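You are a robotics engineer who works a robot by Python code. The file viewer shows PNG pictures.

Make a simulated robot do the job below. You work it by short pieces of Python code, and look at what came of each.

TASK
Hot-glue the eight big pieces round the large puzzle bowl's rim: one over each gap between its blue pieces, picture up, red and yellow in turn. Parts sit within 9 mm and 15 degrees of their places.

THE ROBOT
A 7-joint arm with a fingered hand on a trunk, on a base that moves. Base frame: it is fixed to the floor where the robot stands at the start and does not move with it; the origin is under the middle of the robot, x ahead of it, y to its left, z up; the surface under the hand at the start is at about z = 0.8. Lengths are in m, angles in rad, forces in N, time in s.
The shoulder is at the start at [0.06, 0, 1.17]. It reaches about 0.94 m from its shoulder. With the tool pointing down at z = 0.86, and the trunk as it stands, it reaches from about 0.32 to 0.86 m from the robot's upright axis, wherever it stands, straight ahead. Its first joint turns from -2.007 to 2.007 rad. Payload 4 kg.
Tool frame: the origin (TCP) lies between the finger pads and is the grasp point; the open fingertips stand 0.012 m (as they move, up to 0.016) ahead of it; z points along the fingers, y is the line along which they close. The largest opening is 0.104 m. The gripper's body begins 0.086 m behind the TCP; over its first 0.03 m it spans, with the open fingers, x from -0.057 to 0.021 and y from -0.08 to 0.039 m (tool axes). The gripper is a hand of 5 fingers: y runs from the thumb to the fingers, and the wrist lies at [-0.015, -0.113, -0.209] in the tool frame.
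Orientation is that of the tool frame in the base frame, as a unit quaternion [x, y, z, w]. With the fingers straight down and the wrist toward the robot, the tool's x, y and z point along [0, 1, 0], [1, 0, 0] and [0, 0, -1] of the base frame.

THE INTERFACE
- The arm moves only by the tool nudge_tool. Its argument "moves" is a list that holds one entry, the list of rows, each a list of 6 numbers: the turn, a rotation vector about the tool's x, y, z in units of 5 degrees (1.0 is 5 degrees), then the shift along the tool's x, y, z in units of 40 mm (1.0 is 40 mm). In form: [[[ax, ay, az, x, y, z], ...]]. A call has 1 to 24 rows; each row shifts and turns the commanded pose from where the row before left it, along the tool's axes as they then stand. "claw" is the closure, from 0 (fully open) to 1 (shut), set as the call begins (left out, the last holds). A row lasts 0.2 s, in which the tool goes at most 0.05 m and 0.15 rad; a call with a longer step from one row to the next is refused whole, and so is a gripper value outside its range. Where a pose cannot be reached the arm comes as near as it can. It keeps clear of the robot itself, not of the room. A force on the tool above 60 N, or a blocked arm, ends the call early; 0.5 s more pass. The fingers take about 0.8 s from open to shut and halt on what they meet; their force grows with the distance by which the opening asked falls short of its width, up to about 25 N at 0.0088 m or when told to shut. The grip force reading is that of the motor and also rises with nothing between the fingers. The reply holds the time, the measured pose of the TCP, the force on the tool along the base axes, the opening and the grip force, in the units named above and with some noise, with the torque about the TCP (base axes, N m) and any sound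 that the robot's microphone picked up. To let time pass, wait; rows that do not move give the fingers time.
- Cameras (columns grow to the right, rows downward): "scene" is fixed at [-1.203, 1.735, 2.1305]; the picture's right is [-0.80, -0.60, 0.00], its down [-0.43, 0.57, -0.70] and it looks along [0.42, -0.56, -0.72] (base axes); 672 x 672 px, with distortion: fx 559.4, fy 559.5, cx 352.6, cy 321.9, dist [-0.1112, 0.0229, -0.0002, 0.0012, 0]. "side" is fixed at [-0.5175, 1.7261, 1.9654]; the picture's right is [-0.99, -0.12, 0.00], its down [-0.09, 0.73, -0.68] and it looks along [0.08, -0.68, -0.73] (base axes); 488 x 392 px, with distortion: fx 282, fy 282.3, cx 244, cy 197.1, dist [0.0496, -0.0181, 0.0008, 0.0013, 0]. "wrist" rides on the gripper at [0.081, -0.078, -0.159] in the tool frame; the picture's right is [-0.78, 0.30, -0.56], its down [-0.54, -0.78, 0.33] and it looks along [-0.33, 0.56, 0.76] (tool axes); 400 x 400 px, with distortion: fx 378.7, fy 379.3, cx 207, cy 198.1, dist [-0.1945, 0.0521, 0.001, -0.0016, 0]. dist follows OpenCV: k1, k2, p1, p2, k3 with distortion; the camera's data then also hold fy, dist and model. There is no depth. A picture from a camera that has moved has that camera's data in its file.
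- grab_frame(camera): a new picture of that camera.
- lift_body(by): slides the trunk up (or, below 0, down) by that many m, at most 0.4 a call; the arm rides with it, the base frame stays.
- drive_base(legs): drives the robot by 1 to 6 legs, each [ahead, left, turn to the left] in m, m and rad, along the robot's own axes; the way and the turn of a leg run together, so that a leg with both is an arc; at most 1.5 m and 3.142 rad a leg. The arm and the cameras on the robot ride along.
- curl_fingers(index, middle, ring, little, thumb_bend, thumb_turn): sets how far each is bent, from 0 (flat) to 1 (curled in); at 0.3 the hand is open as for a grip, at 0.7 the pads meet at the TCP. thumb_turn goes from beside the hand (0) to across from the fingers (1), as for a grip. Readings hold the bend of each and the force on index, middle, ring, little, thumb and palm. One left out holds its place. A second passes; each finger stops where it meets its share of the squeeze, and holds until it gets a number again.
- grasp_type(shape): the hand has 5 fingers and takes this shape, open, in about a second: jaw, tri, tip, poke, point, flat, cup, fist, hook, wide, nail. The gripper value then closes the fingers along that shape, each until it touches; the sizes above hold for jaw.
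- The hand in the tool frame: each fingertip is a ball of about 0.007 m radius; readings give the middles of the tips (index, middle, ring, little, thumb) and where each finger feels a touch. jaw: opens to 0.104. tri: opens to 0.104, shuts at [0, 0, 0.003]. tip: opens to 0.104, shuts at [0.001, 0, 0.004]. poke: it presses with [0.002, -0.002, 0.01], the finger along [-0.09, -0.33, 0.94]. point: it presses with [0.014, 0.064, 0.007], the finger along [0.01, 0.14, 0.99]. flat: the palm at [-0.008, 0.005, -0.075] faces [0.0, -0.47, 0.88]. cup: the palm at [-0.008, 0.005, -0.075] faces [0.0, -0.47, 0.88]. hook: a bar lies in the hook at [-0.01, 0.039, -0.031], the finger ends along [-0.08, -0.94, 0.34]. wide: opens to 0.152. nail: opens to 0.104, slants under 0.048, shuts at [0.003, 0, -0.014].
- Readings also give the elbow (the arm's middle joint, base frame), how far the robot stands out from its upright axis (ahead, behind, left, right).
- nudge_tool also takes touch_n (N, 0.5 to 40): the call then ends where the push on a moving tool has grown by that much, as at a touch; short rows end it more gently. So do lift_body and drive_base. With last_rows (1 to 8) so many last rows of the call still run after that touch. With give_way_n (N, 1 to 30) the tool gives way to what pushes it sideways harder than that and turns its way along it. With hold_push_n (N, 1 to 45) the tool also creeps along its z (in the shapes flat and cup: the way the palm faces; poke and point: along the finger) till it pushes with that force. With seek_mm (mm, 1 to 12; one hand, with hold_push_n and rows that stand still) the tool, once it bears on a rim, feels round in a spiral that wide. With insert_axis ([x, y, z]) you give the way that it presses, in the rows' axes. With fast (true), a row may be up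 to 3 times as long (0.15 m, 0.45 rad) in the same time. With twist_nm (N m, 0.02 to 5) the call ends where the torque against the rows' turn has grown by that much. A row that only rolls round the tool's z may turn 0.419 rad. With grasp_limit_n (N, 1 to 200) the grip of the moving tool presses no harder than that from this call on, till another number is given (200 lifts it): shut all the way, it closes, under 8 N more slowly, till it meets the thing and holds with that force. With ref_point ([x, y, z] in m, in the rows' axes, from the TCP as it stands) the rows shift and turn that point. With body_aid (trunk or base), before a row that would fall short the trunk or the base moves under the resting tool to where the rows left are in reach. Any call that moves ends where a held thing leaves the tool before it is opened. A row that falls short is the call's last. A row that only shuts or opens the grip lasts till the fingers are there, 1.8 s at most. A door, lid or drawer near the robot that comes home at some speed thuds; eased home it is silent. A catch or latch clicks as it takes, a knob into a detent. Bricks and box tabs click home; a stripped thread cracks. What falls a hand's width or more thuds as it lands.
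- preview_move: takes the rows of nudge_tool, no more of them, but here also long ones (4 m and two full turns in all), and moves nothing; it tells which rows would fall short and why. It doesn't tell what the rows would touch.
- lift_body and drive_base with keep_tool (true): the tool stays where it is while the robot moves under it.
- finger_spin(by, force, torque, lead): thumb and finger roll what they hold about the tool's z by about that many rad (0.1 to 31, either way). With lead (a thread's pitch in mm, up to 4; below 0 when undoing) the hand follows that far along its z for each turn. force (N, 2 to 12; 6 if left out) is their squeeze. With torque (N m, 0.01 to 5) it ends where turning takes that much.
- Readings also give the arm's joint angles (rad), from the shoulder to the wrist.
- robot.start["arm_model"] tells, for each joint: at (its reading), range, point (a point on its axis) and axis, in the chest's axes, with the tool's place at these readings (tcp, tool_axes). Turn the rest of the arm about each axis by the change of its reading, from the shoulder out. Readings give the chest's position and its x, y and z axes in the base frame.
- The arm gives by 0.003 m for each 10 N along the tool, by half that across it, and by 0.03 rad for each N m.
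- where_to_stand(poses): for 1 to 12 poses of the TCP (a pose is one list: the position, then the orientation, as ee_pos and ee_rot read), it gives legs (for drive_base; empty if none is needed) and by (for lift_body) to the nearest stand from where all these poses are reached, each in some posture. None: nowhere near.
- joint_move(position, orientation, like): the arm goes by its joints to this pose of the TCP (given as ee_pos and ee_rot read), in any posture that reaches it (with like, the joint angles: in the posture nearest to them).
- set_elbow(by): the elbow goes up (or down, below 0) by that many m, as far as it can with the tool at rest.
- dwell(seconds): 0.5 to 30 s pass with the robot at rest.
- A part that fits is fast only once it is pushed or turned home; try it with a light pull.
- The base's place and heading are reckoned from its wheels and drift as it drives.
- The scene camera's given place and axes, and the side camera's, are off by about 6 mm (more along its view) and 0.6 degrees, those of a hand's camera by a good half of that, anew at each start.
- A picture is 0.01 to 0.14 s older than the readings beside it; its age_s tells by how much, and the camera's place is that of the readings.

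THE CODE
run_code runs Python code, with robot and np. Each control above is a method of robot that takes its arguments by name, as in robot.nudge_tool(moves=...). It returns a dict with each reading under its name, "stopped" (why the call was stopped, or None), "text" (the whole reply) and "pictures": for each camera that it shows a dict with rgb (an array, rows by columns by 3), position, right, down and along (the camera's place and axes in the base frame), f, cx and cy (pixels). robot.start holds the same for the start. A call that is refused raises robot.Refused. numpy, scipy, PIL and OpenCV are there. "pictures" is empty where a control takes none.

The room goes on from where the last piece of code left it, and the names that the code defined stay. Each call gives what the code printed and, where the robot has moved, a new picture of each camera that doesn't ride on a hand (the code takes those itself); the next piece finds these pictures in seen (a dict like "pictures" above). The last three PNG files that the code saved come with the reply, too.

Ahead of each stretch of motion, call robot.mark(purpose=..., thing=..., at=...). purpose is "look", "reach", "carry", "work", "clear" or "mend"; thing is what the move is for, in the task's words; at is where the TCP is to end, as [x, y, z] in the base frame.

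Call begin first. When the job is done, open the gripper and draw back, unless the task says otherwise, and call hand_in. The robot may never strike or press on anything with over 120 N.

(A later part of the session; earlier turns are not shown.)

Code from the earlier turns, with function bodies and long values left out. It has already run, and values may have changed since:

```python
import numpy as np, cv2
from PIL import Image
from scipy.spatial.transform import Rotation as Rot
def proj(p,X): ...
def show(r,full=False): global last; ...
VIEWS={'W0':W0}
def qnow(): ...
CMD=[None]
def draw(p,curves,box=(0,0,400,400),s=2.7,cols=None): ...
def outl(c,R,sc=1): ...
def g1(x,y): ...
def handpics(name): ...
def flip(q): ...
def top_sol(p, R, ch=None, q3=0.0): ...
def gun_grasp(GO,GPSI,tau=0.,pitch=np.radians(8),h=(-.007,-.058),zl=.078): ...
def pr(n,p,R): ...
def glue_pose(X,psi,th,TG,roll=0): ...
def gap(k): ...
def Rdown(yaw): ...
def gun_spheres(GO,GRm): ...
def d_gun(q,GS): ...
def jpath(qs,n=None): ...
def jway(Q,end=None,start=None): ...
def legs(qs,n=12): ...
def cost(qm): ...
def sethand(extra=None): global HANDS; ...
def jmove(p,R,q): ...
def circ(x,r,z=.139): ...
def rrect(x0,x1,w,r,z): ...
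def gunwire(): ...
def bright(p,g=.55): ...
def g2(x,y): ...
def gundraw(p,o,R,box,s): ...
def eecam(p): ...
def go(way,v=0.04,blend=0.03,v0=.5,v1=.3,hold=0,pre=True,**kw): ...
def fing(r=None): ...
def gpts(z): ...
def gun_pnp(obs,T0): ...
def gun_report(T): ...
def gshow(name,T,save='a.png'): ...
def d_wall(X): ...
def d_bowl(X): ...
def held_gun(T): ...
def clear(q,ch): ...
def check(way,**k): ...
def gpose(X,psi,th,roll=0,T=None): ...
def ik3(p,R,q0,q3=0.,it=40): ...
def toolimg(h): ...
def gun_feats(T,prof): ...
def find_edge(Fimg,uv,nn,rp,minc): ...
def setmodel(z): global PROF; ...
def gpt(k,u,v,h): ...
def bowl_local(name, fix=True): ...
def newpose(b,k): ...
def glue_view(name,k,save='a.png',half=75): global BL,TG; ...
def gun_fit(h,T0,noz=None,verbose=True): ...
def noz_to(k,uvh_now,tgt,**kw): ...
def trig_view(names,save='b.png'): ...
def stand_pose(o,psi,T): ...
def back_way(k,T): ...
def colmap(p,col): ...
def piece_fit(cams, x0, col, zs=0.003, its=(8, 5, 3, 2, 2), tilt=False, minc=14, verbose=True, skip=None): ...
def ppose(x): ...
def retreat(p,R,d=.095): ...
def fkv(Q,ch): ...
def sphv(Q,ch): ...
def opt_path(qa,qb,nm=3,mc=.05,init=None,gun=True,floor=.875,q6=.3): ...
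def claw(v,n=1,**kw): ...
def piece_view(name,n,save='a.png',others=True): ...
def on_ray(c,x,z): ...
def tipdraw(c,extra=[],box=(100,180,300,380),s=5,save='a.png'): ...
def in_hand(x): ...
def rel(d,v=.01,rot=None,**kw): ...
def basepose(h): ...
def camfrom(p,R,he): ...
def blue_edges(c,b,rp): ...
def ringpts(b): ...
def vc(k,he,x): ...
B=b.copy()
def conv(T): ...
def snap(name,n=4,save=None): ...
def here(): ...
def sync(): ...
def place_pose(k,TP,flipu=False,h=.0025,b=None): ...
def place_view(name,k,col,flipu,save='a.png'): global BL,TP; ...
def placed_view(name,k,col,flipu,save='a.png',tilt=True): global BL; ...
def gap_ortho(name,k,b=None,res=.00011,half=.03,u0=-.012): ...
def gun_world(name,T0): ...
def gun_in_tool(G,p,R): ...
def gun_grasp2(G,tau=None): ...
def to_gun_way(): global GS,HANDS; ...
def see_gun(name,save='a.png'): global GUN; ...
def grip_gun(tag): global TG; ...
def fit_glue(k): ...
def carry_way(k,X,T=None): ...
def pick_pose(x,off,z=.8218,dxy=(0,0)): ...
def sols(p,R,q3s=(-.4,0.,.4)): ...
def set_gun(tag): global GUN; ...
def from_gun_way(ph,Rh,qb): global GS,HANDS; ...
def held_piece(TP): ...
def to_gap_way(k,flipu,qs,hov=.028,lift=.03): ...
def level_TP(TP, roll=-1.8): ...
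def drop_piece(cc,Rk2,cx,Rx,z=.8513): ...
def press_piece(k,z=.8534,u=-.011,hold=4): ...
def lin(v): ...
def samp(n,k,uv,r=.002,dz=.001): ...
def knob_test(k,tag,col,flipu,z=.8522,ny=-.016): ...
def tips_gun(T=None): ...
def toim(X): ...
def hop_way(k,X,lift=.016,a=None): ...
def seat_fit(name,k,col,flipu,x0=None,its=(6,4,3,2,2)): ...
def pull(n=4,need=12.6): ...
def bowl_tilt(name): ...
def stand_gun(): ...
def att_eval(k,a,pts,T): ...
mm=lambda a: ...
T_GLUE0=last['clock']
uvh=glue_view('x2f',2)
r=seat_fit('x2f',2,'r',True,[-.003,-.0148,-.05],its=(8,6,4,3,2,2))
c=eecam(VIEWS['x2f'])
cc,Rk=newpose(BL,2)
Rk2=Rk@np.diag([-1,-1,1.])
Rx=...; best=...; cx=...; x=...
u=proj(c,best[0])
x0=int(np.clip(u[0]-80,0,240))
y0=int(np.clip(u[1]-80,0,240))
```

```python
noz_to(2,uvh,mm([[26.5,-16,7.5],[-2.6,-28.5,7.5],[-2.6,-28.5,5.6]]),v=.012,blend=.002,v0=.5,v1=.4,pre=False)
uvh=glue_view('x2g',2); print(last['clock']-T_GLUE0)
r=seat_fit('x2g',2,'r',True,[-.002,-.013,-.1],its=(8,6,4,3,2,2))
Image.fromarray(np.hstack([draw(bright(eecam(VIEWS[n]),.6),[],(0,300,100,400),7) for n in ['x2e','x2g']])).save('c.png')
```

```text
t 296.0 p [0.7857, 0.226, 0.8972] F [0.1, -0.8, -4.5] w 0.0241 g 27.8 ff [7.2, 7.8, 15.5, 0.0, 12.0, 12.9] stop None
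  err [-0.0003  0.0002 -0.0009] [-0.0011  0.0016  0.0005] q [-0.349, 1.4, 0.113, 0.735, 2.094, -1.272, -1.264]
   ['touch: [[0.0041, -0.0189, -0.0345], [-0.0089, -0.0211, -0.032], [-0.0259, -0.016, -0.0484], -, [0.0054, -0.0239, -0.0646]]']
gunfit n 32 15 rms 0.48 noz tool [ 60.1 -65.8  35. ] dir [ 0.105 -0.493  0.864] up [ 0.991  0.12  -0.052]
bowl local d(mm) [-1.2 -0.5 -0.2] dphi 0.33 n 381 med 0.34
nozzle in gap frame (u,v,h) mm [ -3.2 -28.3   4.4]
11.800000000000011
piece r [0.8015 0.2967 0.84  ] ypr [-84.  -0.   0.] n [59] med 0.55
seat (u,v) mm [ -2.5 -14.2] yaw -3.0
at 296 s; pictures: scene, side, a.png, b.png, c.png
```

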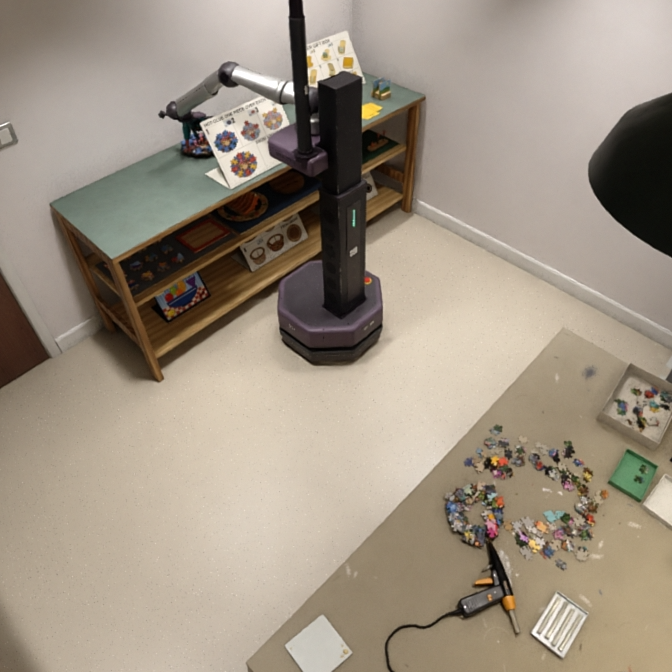

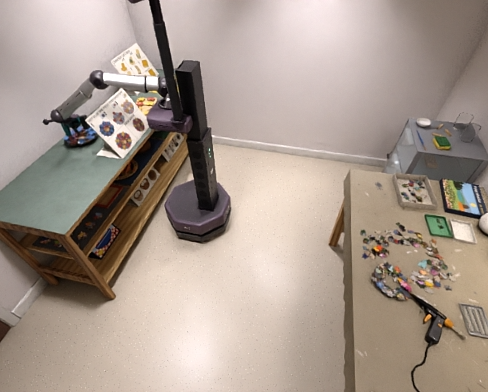

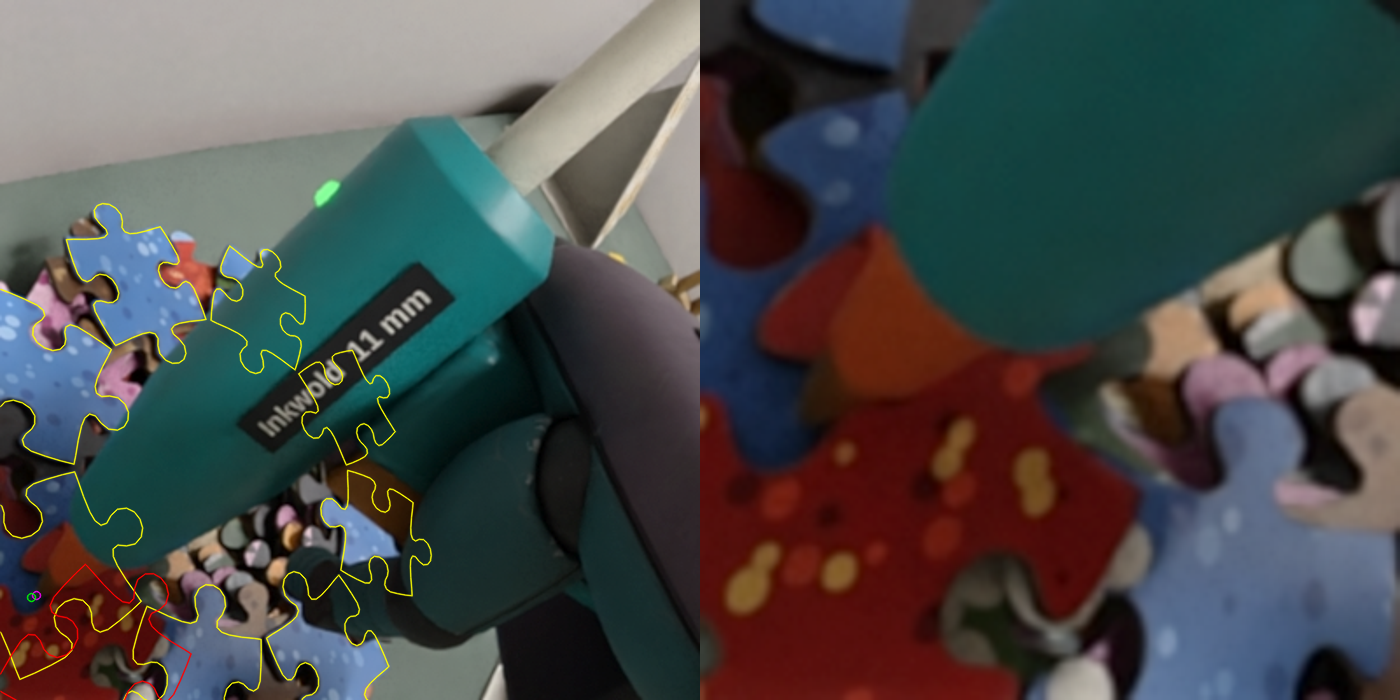

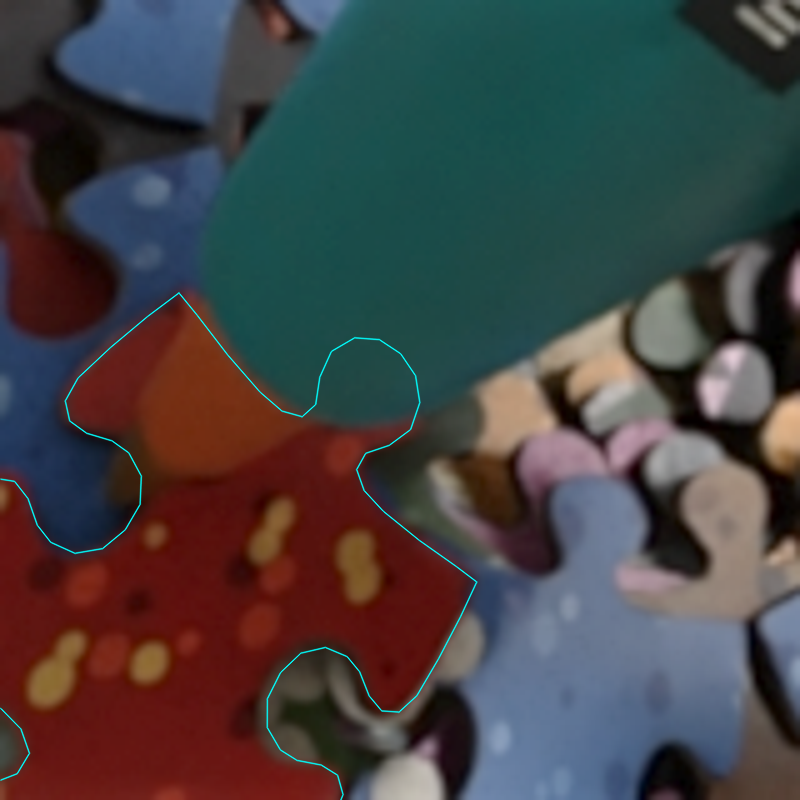

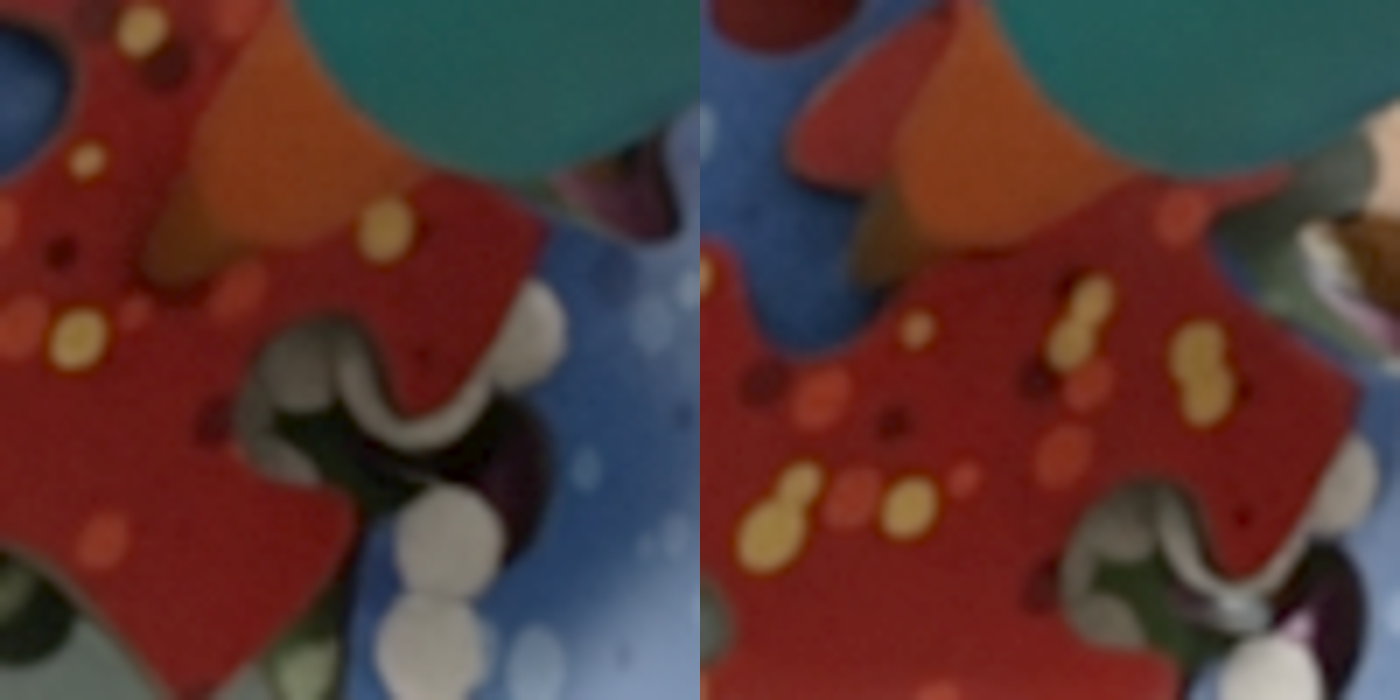

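```python
noz_to(2,uvh,mm([[-2.8,-28,2.3],[-2.0,-18.5,2.3]]),v=.003,blend=.0015,v0=.8,v1=.6,pre=False,hold=1)
uvh=glue_view('x2h',2); print(last['clock']-T_GLUE0); fing()
r=seat_fit('x2h',2,'r',True,[-.002,-.011,-.05],its=(8,6,4,3,2,2))
Image.fromarray(np.hstack([draw(bright(eecam(VIEWS[n]),.6),[],(0,300,100,400),7) for n in ['x2g','x2h']])).save('c.png')
```

```text
t 297.3 p [0.7765, 0.2253, 0.8956] F [0.0, 0.5, -3.9] w 0.0241 g 27.2 ff [7.0, 7.7, 15.8, 0.0, 11.5, 12.9] stop None
  err [ 0.0004 -0.0002 -0.0004] [-0.0006 -0.0007 -0.0016] q [-0.349, 1.372, 0.112, 0.805, 2.086, -1.253, -1.223]
   ['touch: [[0.0045, -0.0191, -0.0339], [-0.009, -0.0203, -0.0322], [-0.0261, -0.015, -0.047], -, [0.0052, -0.0245, -0.0646]]']
gunfit n 32 15 rms 0.52 noz tool [ 60.5 -65.8  34.7] dir [ 0.108 -0.494  0.863] up [ 0.991  0.123 -0.053]
bowl local d(mm) [-0.7 -0.3 -0.4] dphi 0.54 n 445 med 0.37
nozzle in gap frame (u,v,h) mm [ -2.2 -19.7   3.2]
13.100000000000023
  t 297.3 bend [0.87, 0.86, 0.91, 0.87, 0.44, 1.0] ff [7.0, 7.7, 15.8, 0.0, 11.5, 12.9] F [0.0, 0.5, -3.9] tq [-0.06, -0.17, -0.03] 
   tips [[0.0037, -0.0146, -0.0322], [-0.0087, -0.0184, -0.028], [-0.0242, -0.0178, -0.0459], [-0.0343, -0.0172, -0.042], [0.0011, -0.0327, 0.0023]] 
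   touch: [[0.0045, -0.0191, -0.0339], [-0.009, -0.0203, -0.0322], [-0.0261, -0.015, -0.047], -, [0.0052, -0.0245, -0.0646]]
piece r [0.795  0.2956 0.8398] ypr [-86.9  -0.    0. ] n [56] med 0.50
seat (u,v) mm [-2.7 -7.4] yaw -6.2
at 297 s; pictures: scene, side, a.png, b.png, c.png
```

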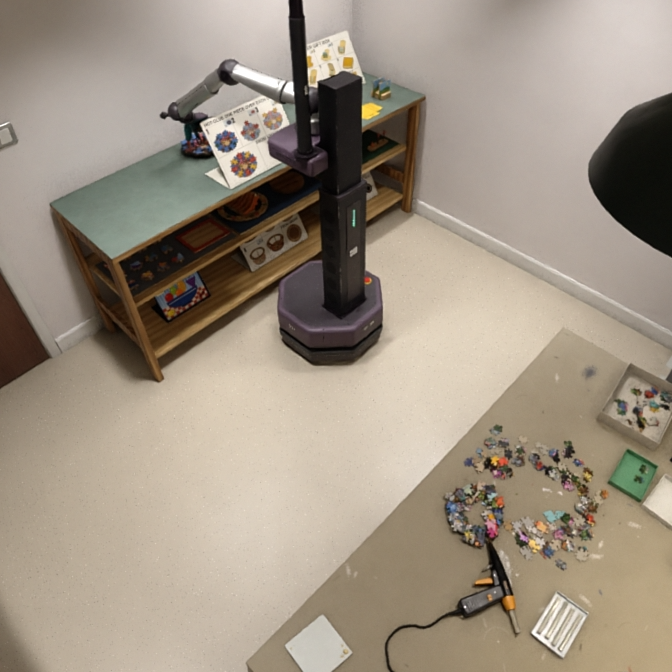

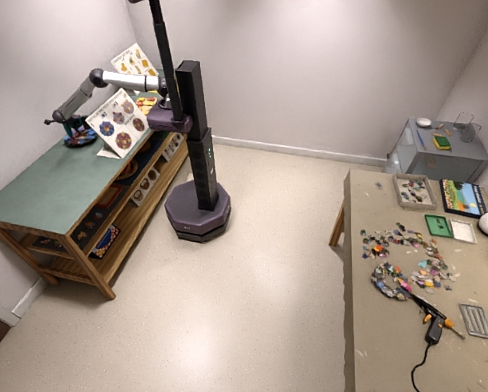

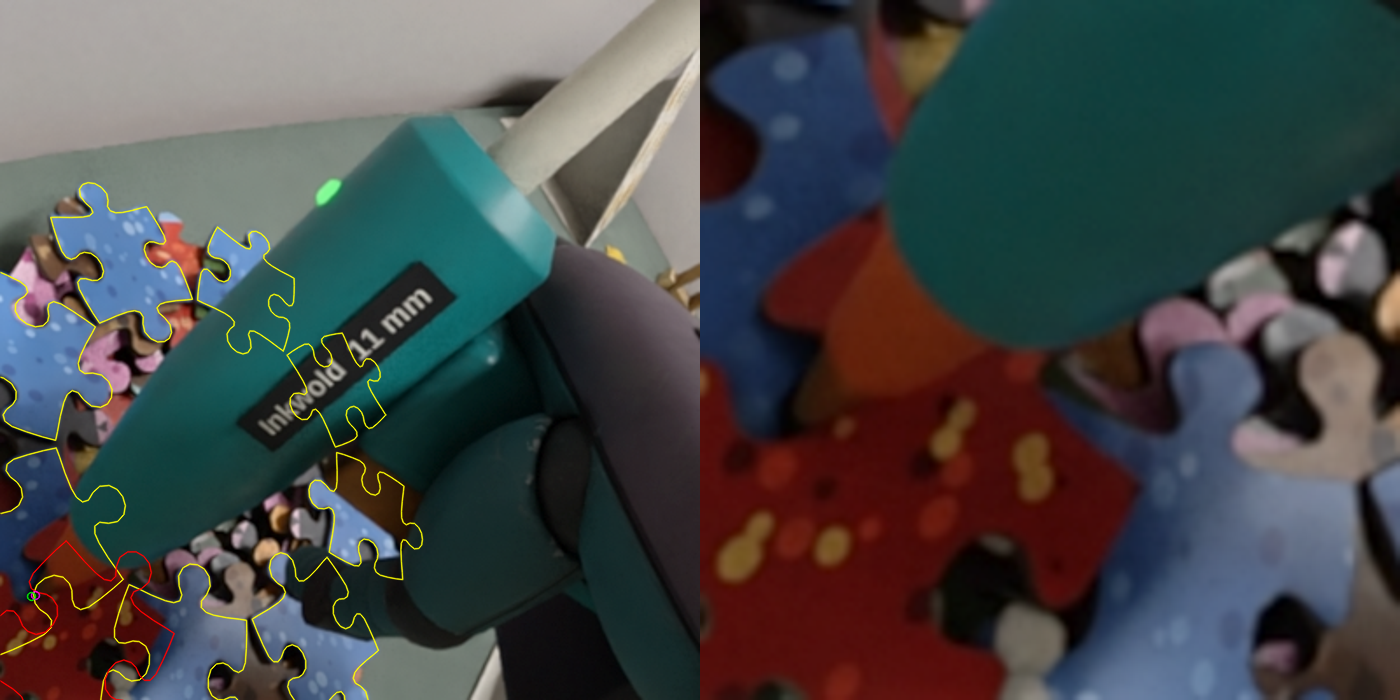

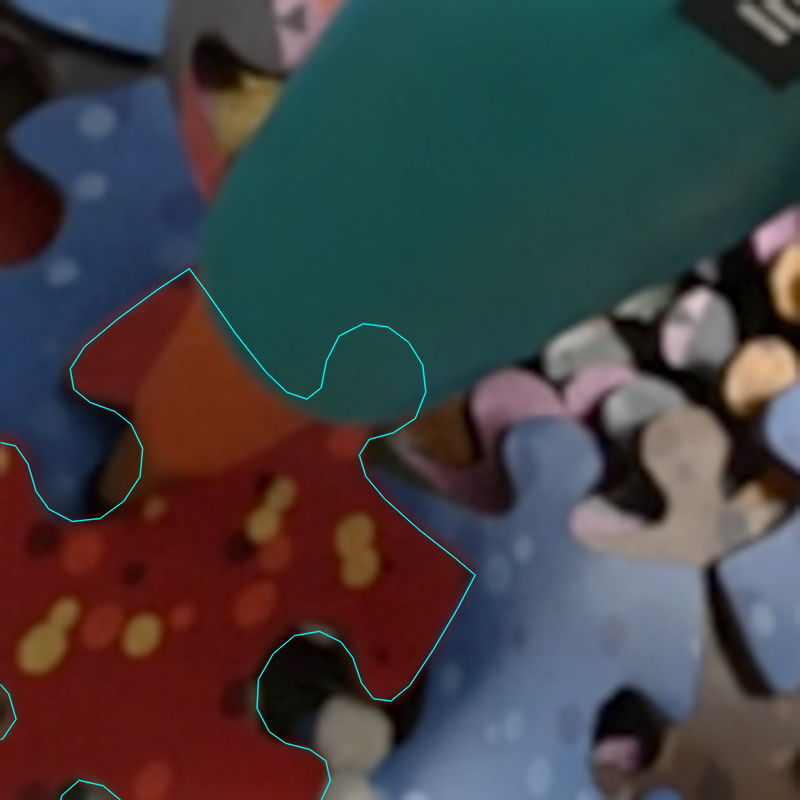

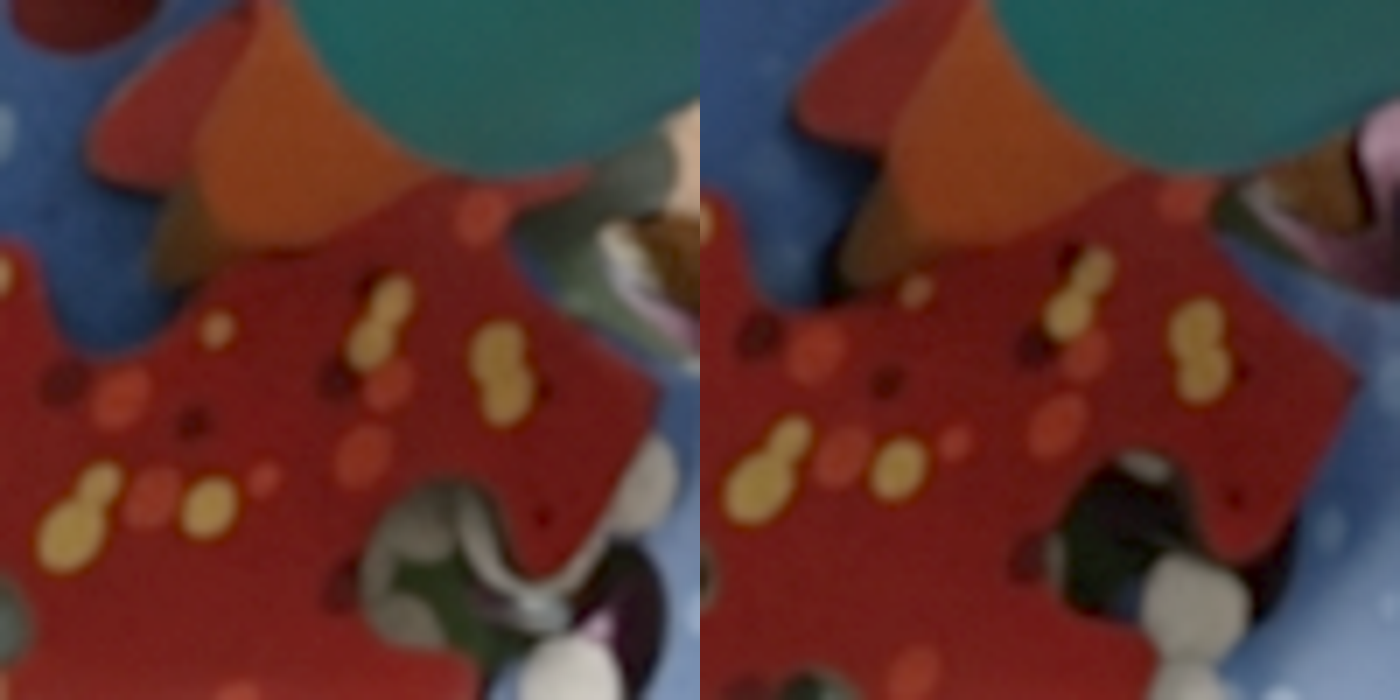

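```python
noz_to(2,uvh,mm([[-.9,-12.2,2.8]]),v=.003,blend=.0015,v0=.8,v1=.6,pre=False,hold=1)
uvh=glue_view('x2i',2); print(last['clock']-T_GLUE0); fing()
r=seat_fit('x2i',2,'r',True,[-.002,-.001,-.08],its=(8,6,4,3,2,2))
Image.fromarray(np.hstack([draw(bright(eecam(VIEWS[n]),.6),[],(0,300,100,400),7) for n in ['x2h','x2i']])).save('c.png')
```

```text
t 298.5 p [0.7688, 0.2259, 0.8963] F [0.1, -0.2, -2.7] w 0.0242 g 27.7 ff [7.2, 7.6, 15.8, 0.0, 11.2, 13.1] stop None
  err [0.0003 0.0003 0.0007] [-0.0003 -0.0023  0.0009] q [-0.351, 1.351, 0.11, 0.852, 2.08, -1.241, -1.196]
   ['touch: [[0.004, -0.0181, -0.0337], [-0.0089, -0.0203, -0.0323], [-0.0268, -0.0155, -0.0474], -, [0.0054, -0.023, -0.0658]]']
gunfit n 32 14 rms 0.51 noz tool [ 60.7 -66.2  34.4] dir [ 0.11  -0.5    0.859] up [ 0.991  0.125 -0.055]
bowl local d(mm) [-0.8  0.1  0.3] dphi 1.01 n 444 med 0.35
nozzle in gap frame (u,v,h) mm [ -0.4 -13.4   2.3]
14.300000000000011
  t 298.5 bend [0.87, 0.86, 0.91, 0.87, 0.44, 1.0] ff [7.2, 7.6, 15.8, 0.0, 11.2, 13.1] F [0.1, -0.2, -2.7] tq [-0.05, -0.15, -0.04] 
   tips [[0.0037, -0.0146, -0.0322], [-0.0097, -0.0184, -0.0295], [-0.0242, -0.0178, -0.0459], [-0.0343, -0.0172, -0.042], [0.0011, -0.0327, 0.0023]] 
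   touch: [[0.004, -0.0181, -0.0337], [-0.0089, -0.0203, -0.0323], [-0.0268, -0.0155, -0.0474], -, [0.0054, -0.023, -0.0658]]
piece r [0.7876 0.296  0.8405] ypr [-85.6  -0.    0. ] n [56] med 0.45
seat (u,v) mm [-1.6 -0.9] yaw -5.3
at 299 s; pictures: scene, side, a.png, b.png, c.png
```

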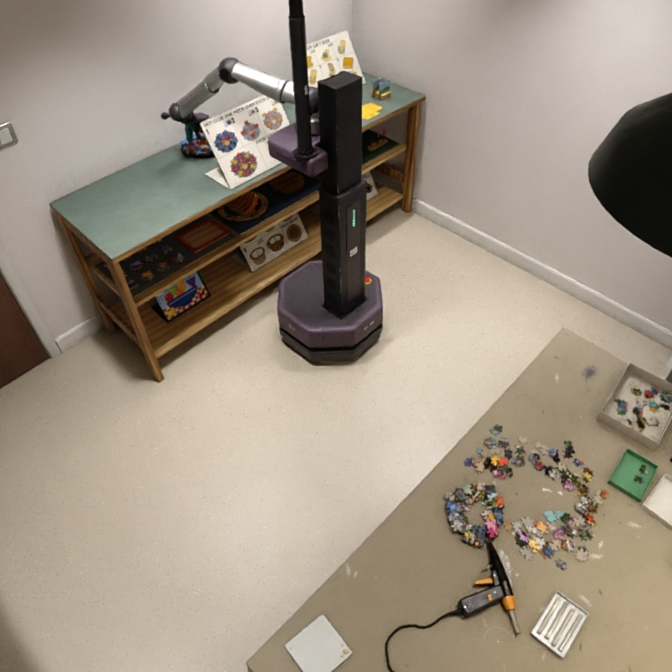

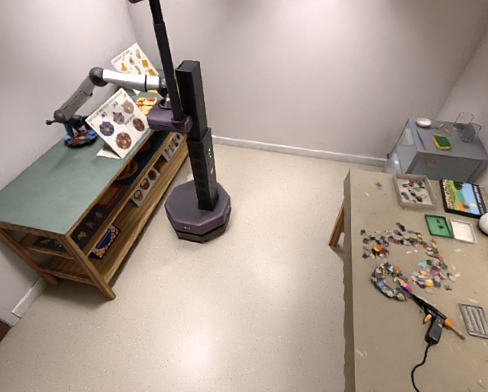

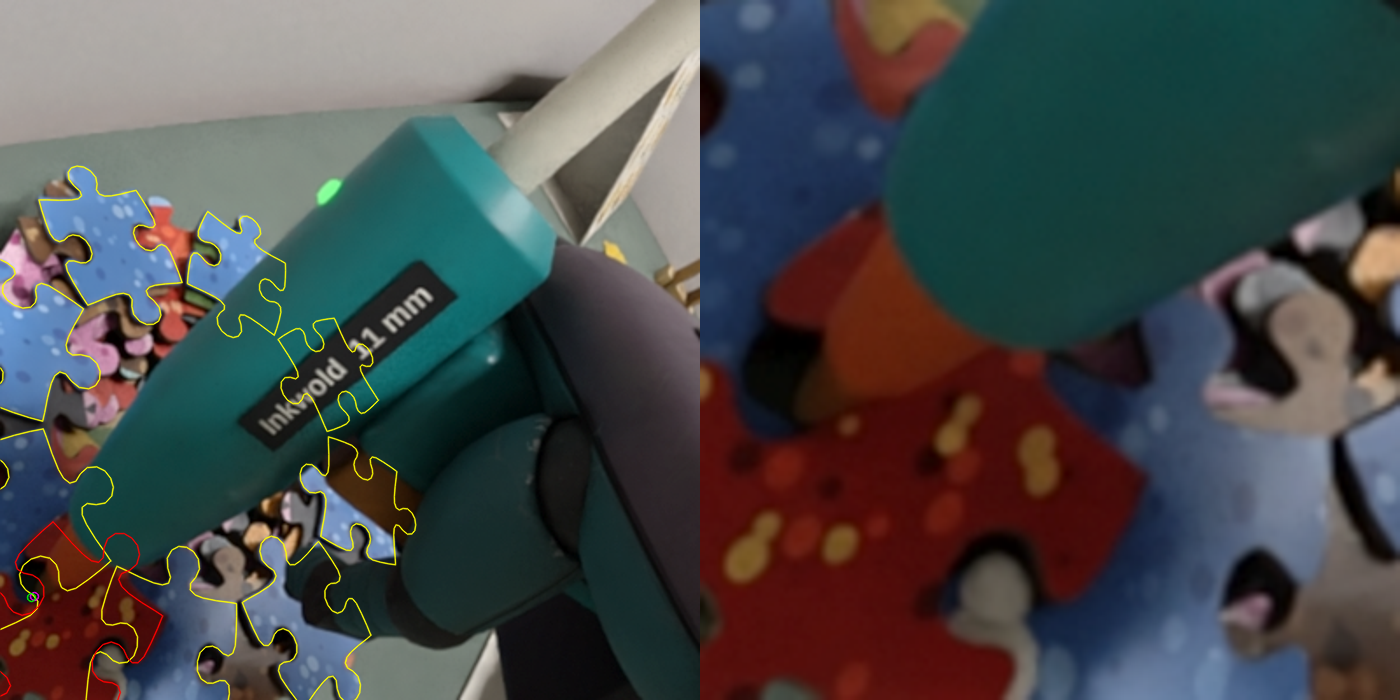

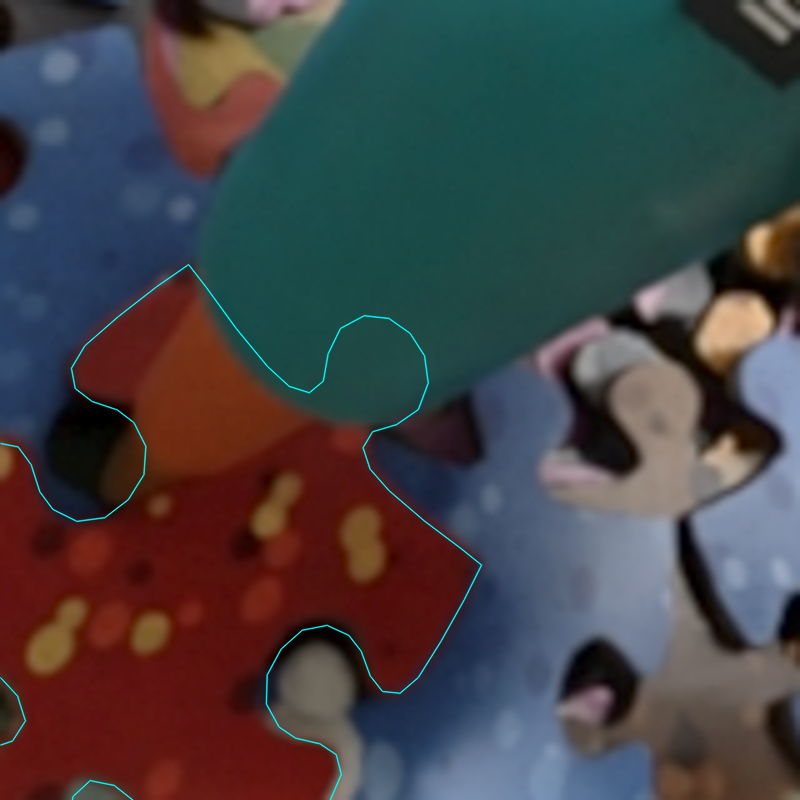

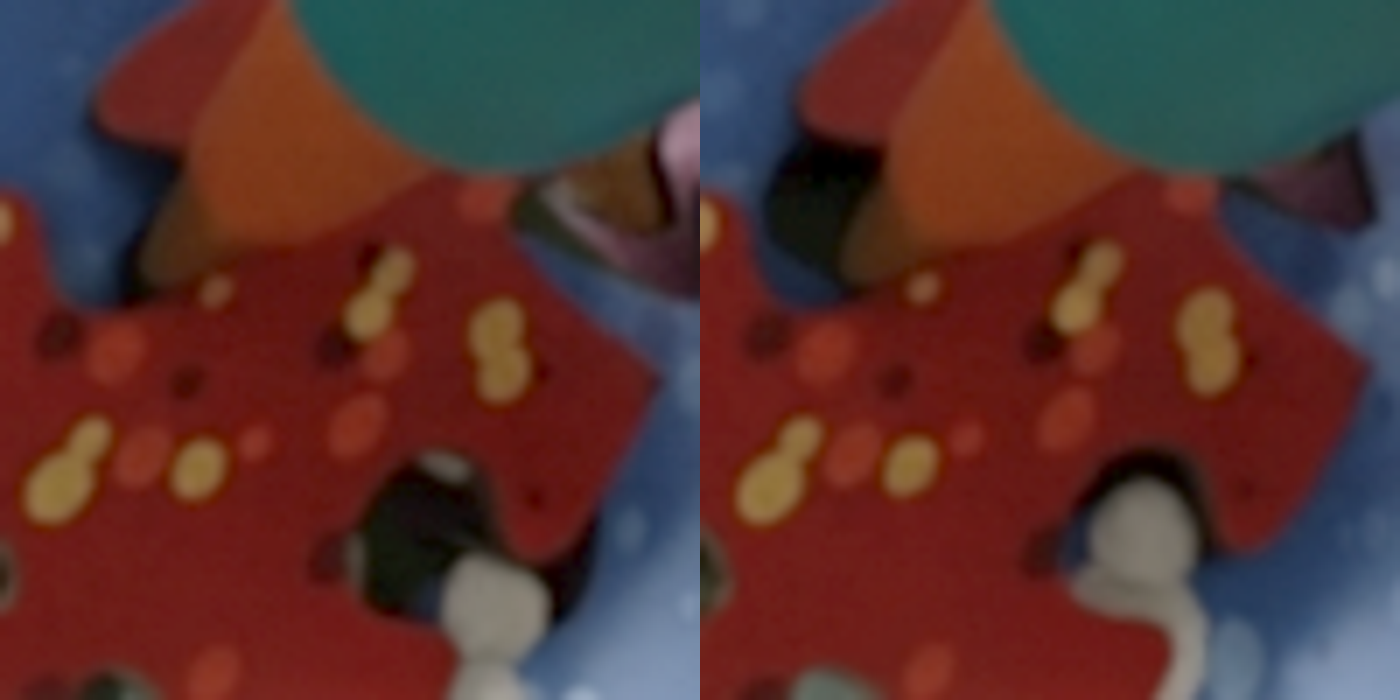

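```python
robot.mark(purpose='work',thing='press the red piece into the glue',at=(CMD[0][0]+newpose(B,2)[1]@(mm([-8,0,2])-uvh)).round(3).tolist())
noz_to(2,uvh,mm([[-.6,-14.6,4],[-1,-14,7.2],[-8,0,7.2],[-8,0,1.8]]),v=.007,blend=.002,v0=.5,v1=.35,pre=False,hold=2)
uvh=glue_view('x2j',2); print(last['clock']-T_GLUE0); fing()
r=seat_fit('x2j',2,'r',True,[-.002,-.001,-.09],its=(8,6,4,3,2,2))
```

```text
t 300.2 p [0.7564, 0.2159, 0.897] F [0.7, -0.7, -0.6] w 0.0241 g 28.2 ff [7.0, 7.5, 15.6, 0.1, 12.1, 14.7] stop None
  err [-0.     -0.0002  0.0019] [ 0.0022 -0.004   0.0007] q [-0.337, 1.304, 0.108, 0.951, 2.065, -1.204, -1.154]
   ['touch: [[0.0038, -0.0188, -0.0339], [-0.0092, -0.0205, -0.0319], [-0.026, -0.016, -0.0482], -, [0.0046, -0.0236, -0.0653]]']
gunfit n 32 15 rms 0.52 noz tool [ 61.1 -66.3  33.9] dir [ 0.116 -0.502  0.857] up [ 0.989  0.134 -0.055]
bowl local d(mm) [-1.7 -0.9  0.2] dphi 0.97 n 459 med 0.35
nozzle in gap frame (u,v,h) mm [-7.3  0.5  4. ]
16.0
  t 300.2 bend [0.87, 0.86, 0.91, 0.87, 0.44, 1.0] ff [7.0, 7.5, 15.6, 0.1, 12.1, 14.7] F [-0.36, 0.28, -1.14] tq [0.14, -0.26, 0.01] 
   tips [[0.0037, -0.0146, -0.0322], [-0.0094, -0.0193, -0.0293], [-0.0242, -0.0178, -0.0459], [-0.0343, -0.0172, -0.042], [0.0011, -0.0327, 0.0023]] 
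   touch: [[0.0038, -0.0188, -0.0339], [-0.0092, -0.0205, -0.0319], [-0.026, -0.016, -0.0482], -, [0.0046, -0.0236, -0.0653]]
piece r [0.7872 0.2948 0.8404] ypr [-86.9  -0.   -0. ] n [43] med 0.32
seat (u,v) mm [-1.9 -1.2] yaw -6.6
at 300 s; pictures: scene, side, a.png, b.png
```

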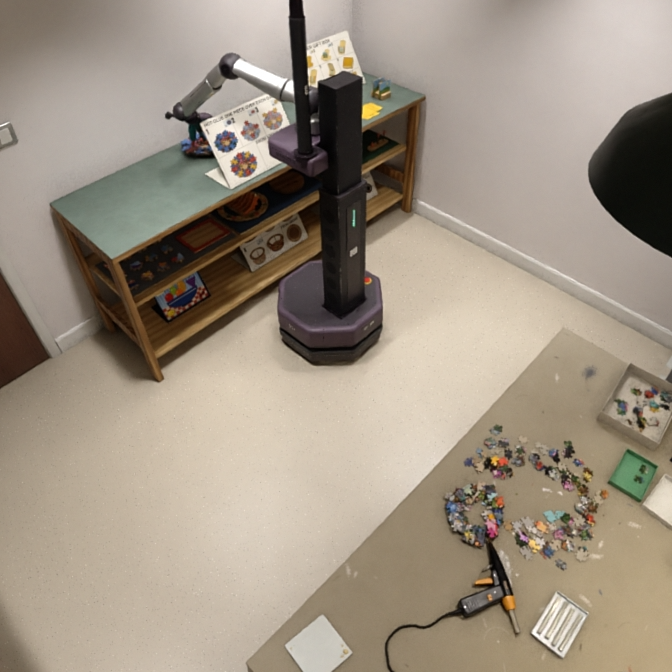

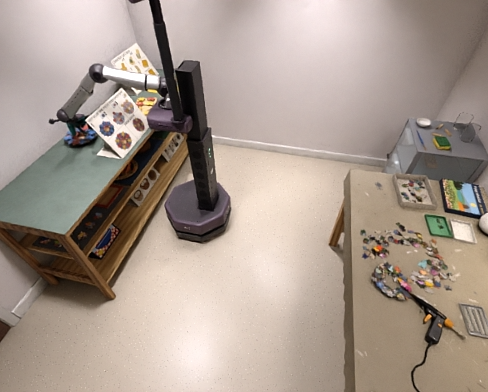

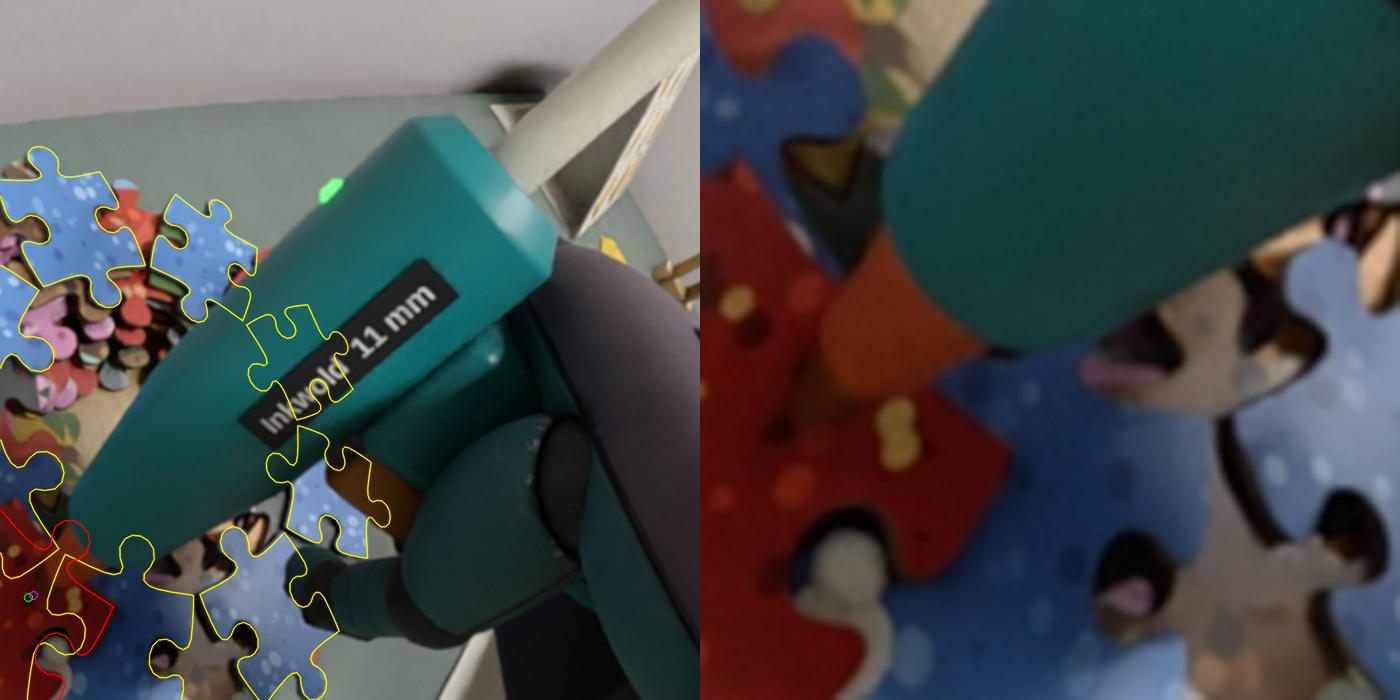

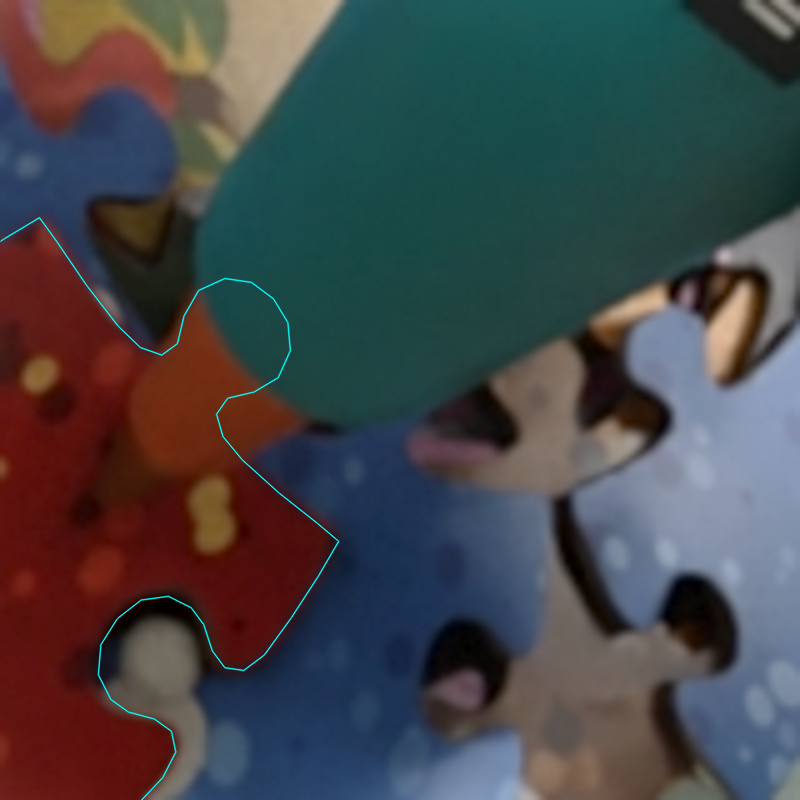

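```python
show(robot.dwell(seconds=20)); fing()
uvh=glue_view('x2k',2)
robot.mark(purpose='work',thing='check the bond of the red piece',at=(CMD[0][0]+newpose(B,2)[1]@(mm([26,-4,2.6])-uvh)).round(3).tolist())
u0=uvh+mm([0,0,-2.2])
noz_to(2,u0,mm([[-7,0,7.5],[26,-4.3,7.5],[26,-4.3,5.5]]),v=.011,blend=.002,v0=.5,v1=.3,pre=False)
uvh=glue_view('x2l',2); print(last['clock']-T_GLUE0); fing()
r=seat_fit('x2l',2,'r',True,[-.002,-.001,-.11],its=(8,6,4,3,2,2))
```

```text
t 320.2 p [0.7564, 0.2161, 0.8967] F [0.1, -0.9, -2.3] w 0.0241 g 28.5 ff [6.9, 7.4, 15.7, 0.1, 12.0, 15.0] stop None
  t 320.2 bend [0.87, 0.86, 0.91, 0.87, 0.44, 1.0] ff [6.9, 7.4, 15.7, 0.1, 12.0, 15.0] F [-0.15, -0.57, -0.48] tq [0.14, -0.26, 0.0] 
   tips [[0.0037, -0.0146, -0.0322], [-0.0094, -0.0193, -0.0293], [-0.0242, -0.0178, -0.0459], [-0.0343, -0.0172, -0.042], [0.0011, -0.0327, 0.0023]] 
   touch: [[0.004, -0.0186, -0.0339], [-0.0096, -0.0209, -0.0322], [-0.0252, -0.0159, -0.0479], -, [0.0047, -0.0236, -0.0653]]
gunfit n 32 15 rms 0.51 noz tool [ 61.4 -66.5  33.7] dir [ 0.118 -0.504  0.855] up [ 0.989  0.137 -0.056]
bowl local d(mm) [-1.8 -0.8  0.1] dphi 0.83 n 465 med 0.34
nozzle in gap frame (u,v,h) mm [-6.9  0.4  4.1]
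t 321.9 p [0.7549, 0.249, 0.8989] F [-0.1, 0.0, -3.4] w 0.0241 g 28.2 ff [7.2, 7.7, 15.8, 0.0, 11.5, 14.1] stop None
  err [-0.0011 -0.0003  0.0001] [-0.0002 -0.0021  0.0029] q [-0.382, 1.326, 0.131, 0.895, 2.075, -1.267, -1.155]
   ['touch: [[0.0038, -0.0184, -0.0335], [-0.0091, -0.0211, -0.0332], [-0.0251, -0.0163, -0.0475], -, [0.0047, -0.0238, -0.0647]]']
gunfit n 32 15 rms 0.58 noz tool [ 61.2 -67.4  33.6] dir [ 0.115 -0.509  0.853] up [ 0.99   0.133 -0.054]
bowl local d(mm) [-1.7 -0.5  0.3] dphi 0.94 n 467 med 0.31
nozzle in gap frame (u,v,h) mm [26.3 -4.   6.8]
37.69999999999999
  t 321.9 bend [0.87, 0.86, 0.91, 0.87, 0.44, 1.0] ff [7.2, 7.7, 15.8, 0.0, 11.5, 14.1] F [-0.1, 0.0, -3.4] tq [-0.13, -0.15, 0.01] 
   tips [[0.0037, -0.0146, -0.0322], [-0.0094, -0.0193, -0.0293], [-0.0242, -0.0178, -0.0459], [-0.0343, -0.0172, -0.042], [0.0011, -0.0327, 0.0023]] 
   touch: [[0.0038, -0.0184, -0.0335], [-0.0091, -0.0211, -0.0332], [-0.0251, -0.0163, -0.0475], -, [0.0047, -0.0238, -0.0647]]
piece r [0.787  0.2953 0.8405] ypr [-86.3   0.    0. ] n [68] med 0.39
seat (u,v) mm [-1.7 -1.1] yaw -6.0
at 322 s; pictures: scene, side, a.png, b.png
```

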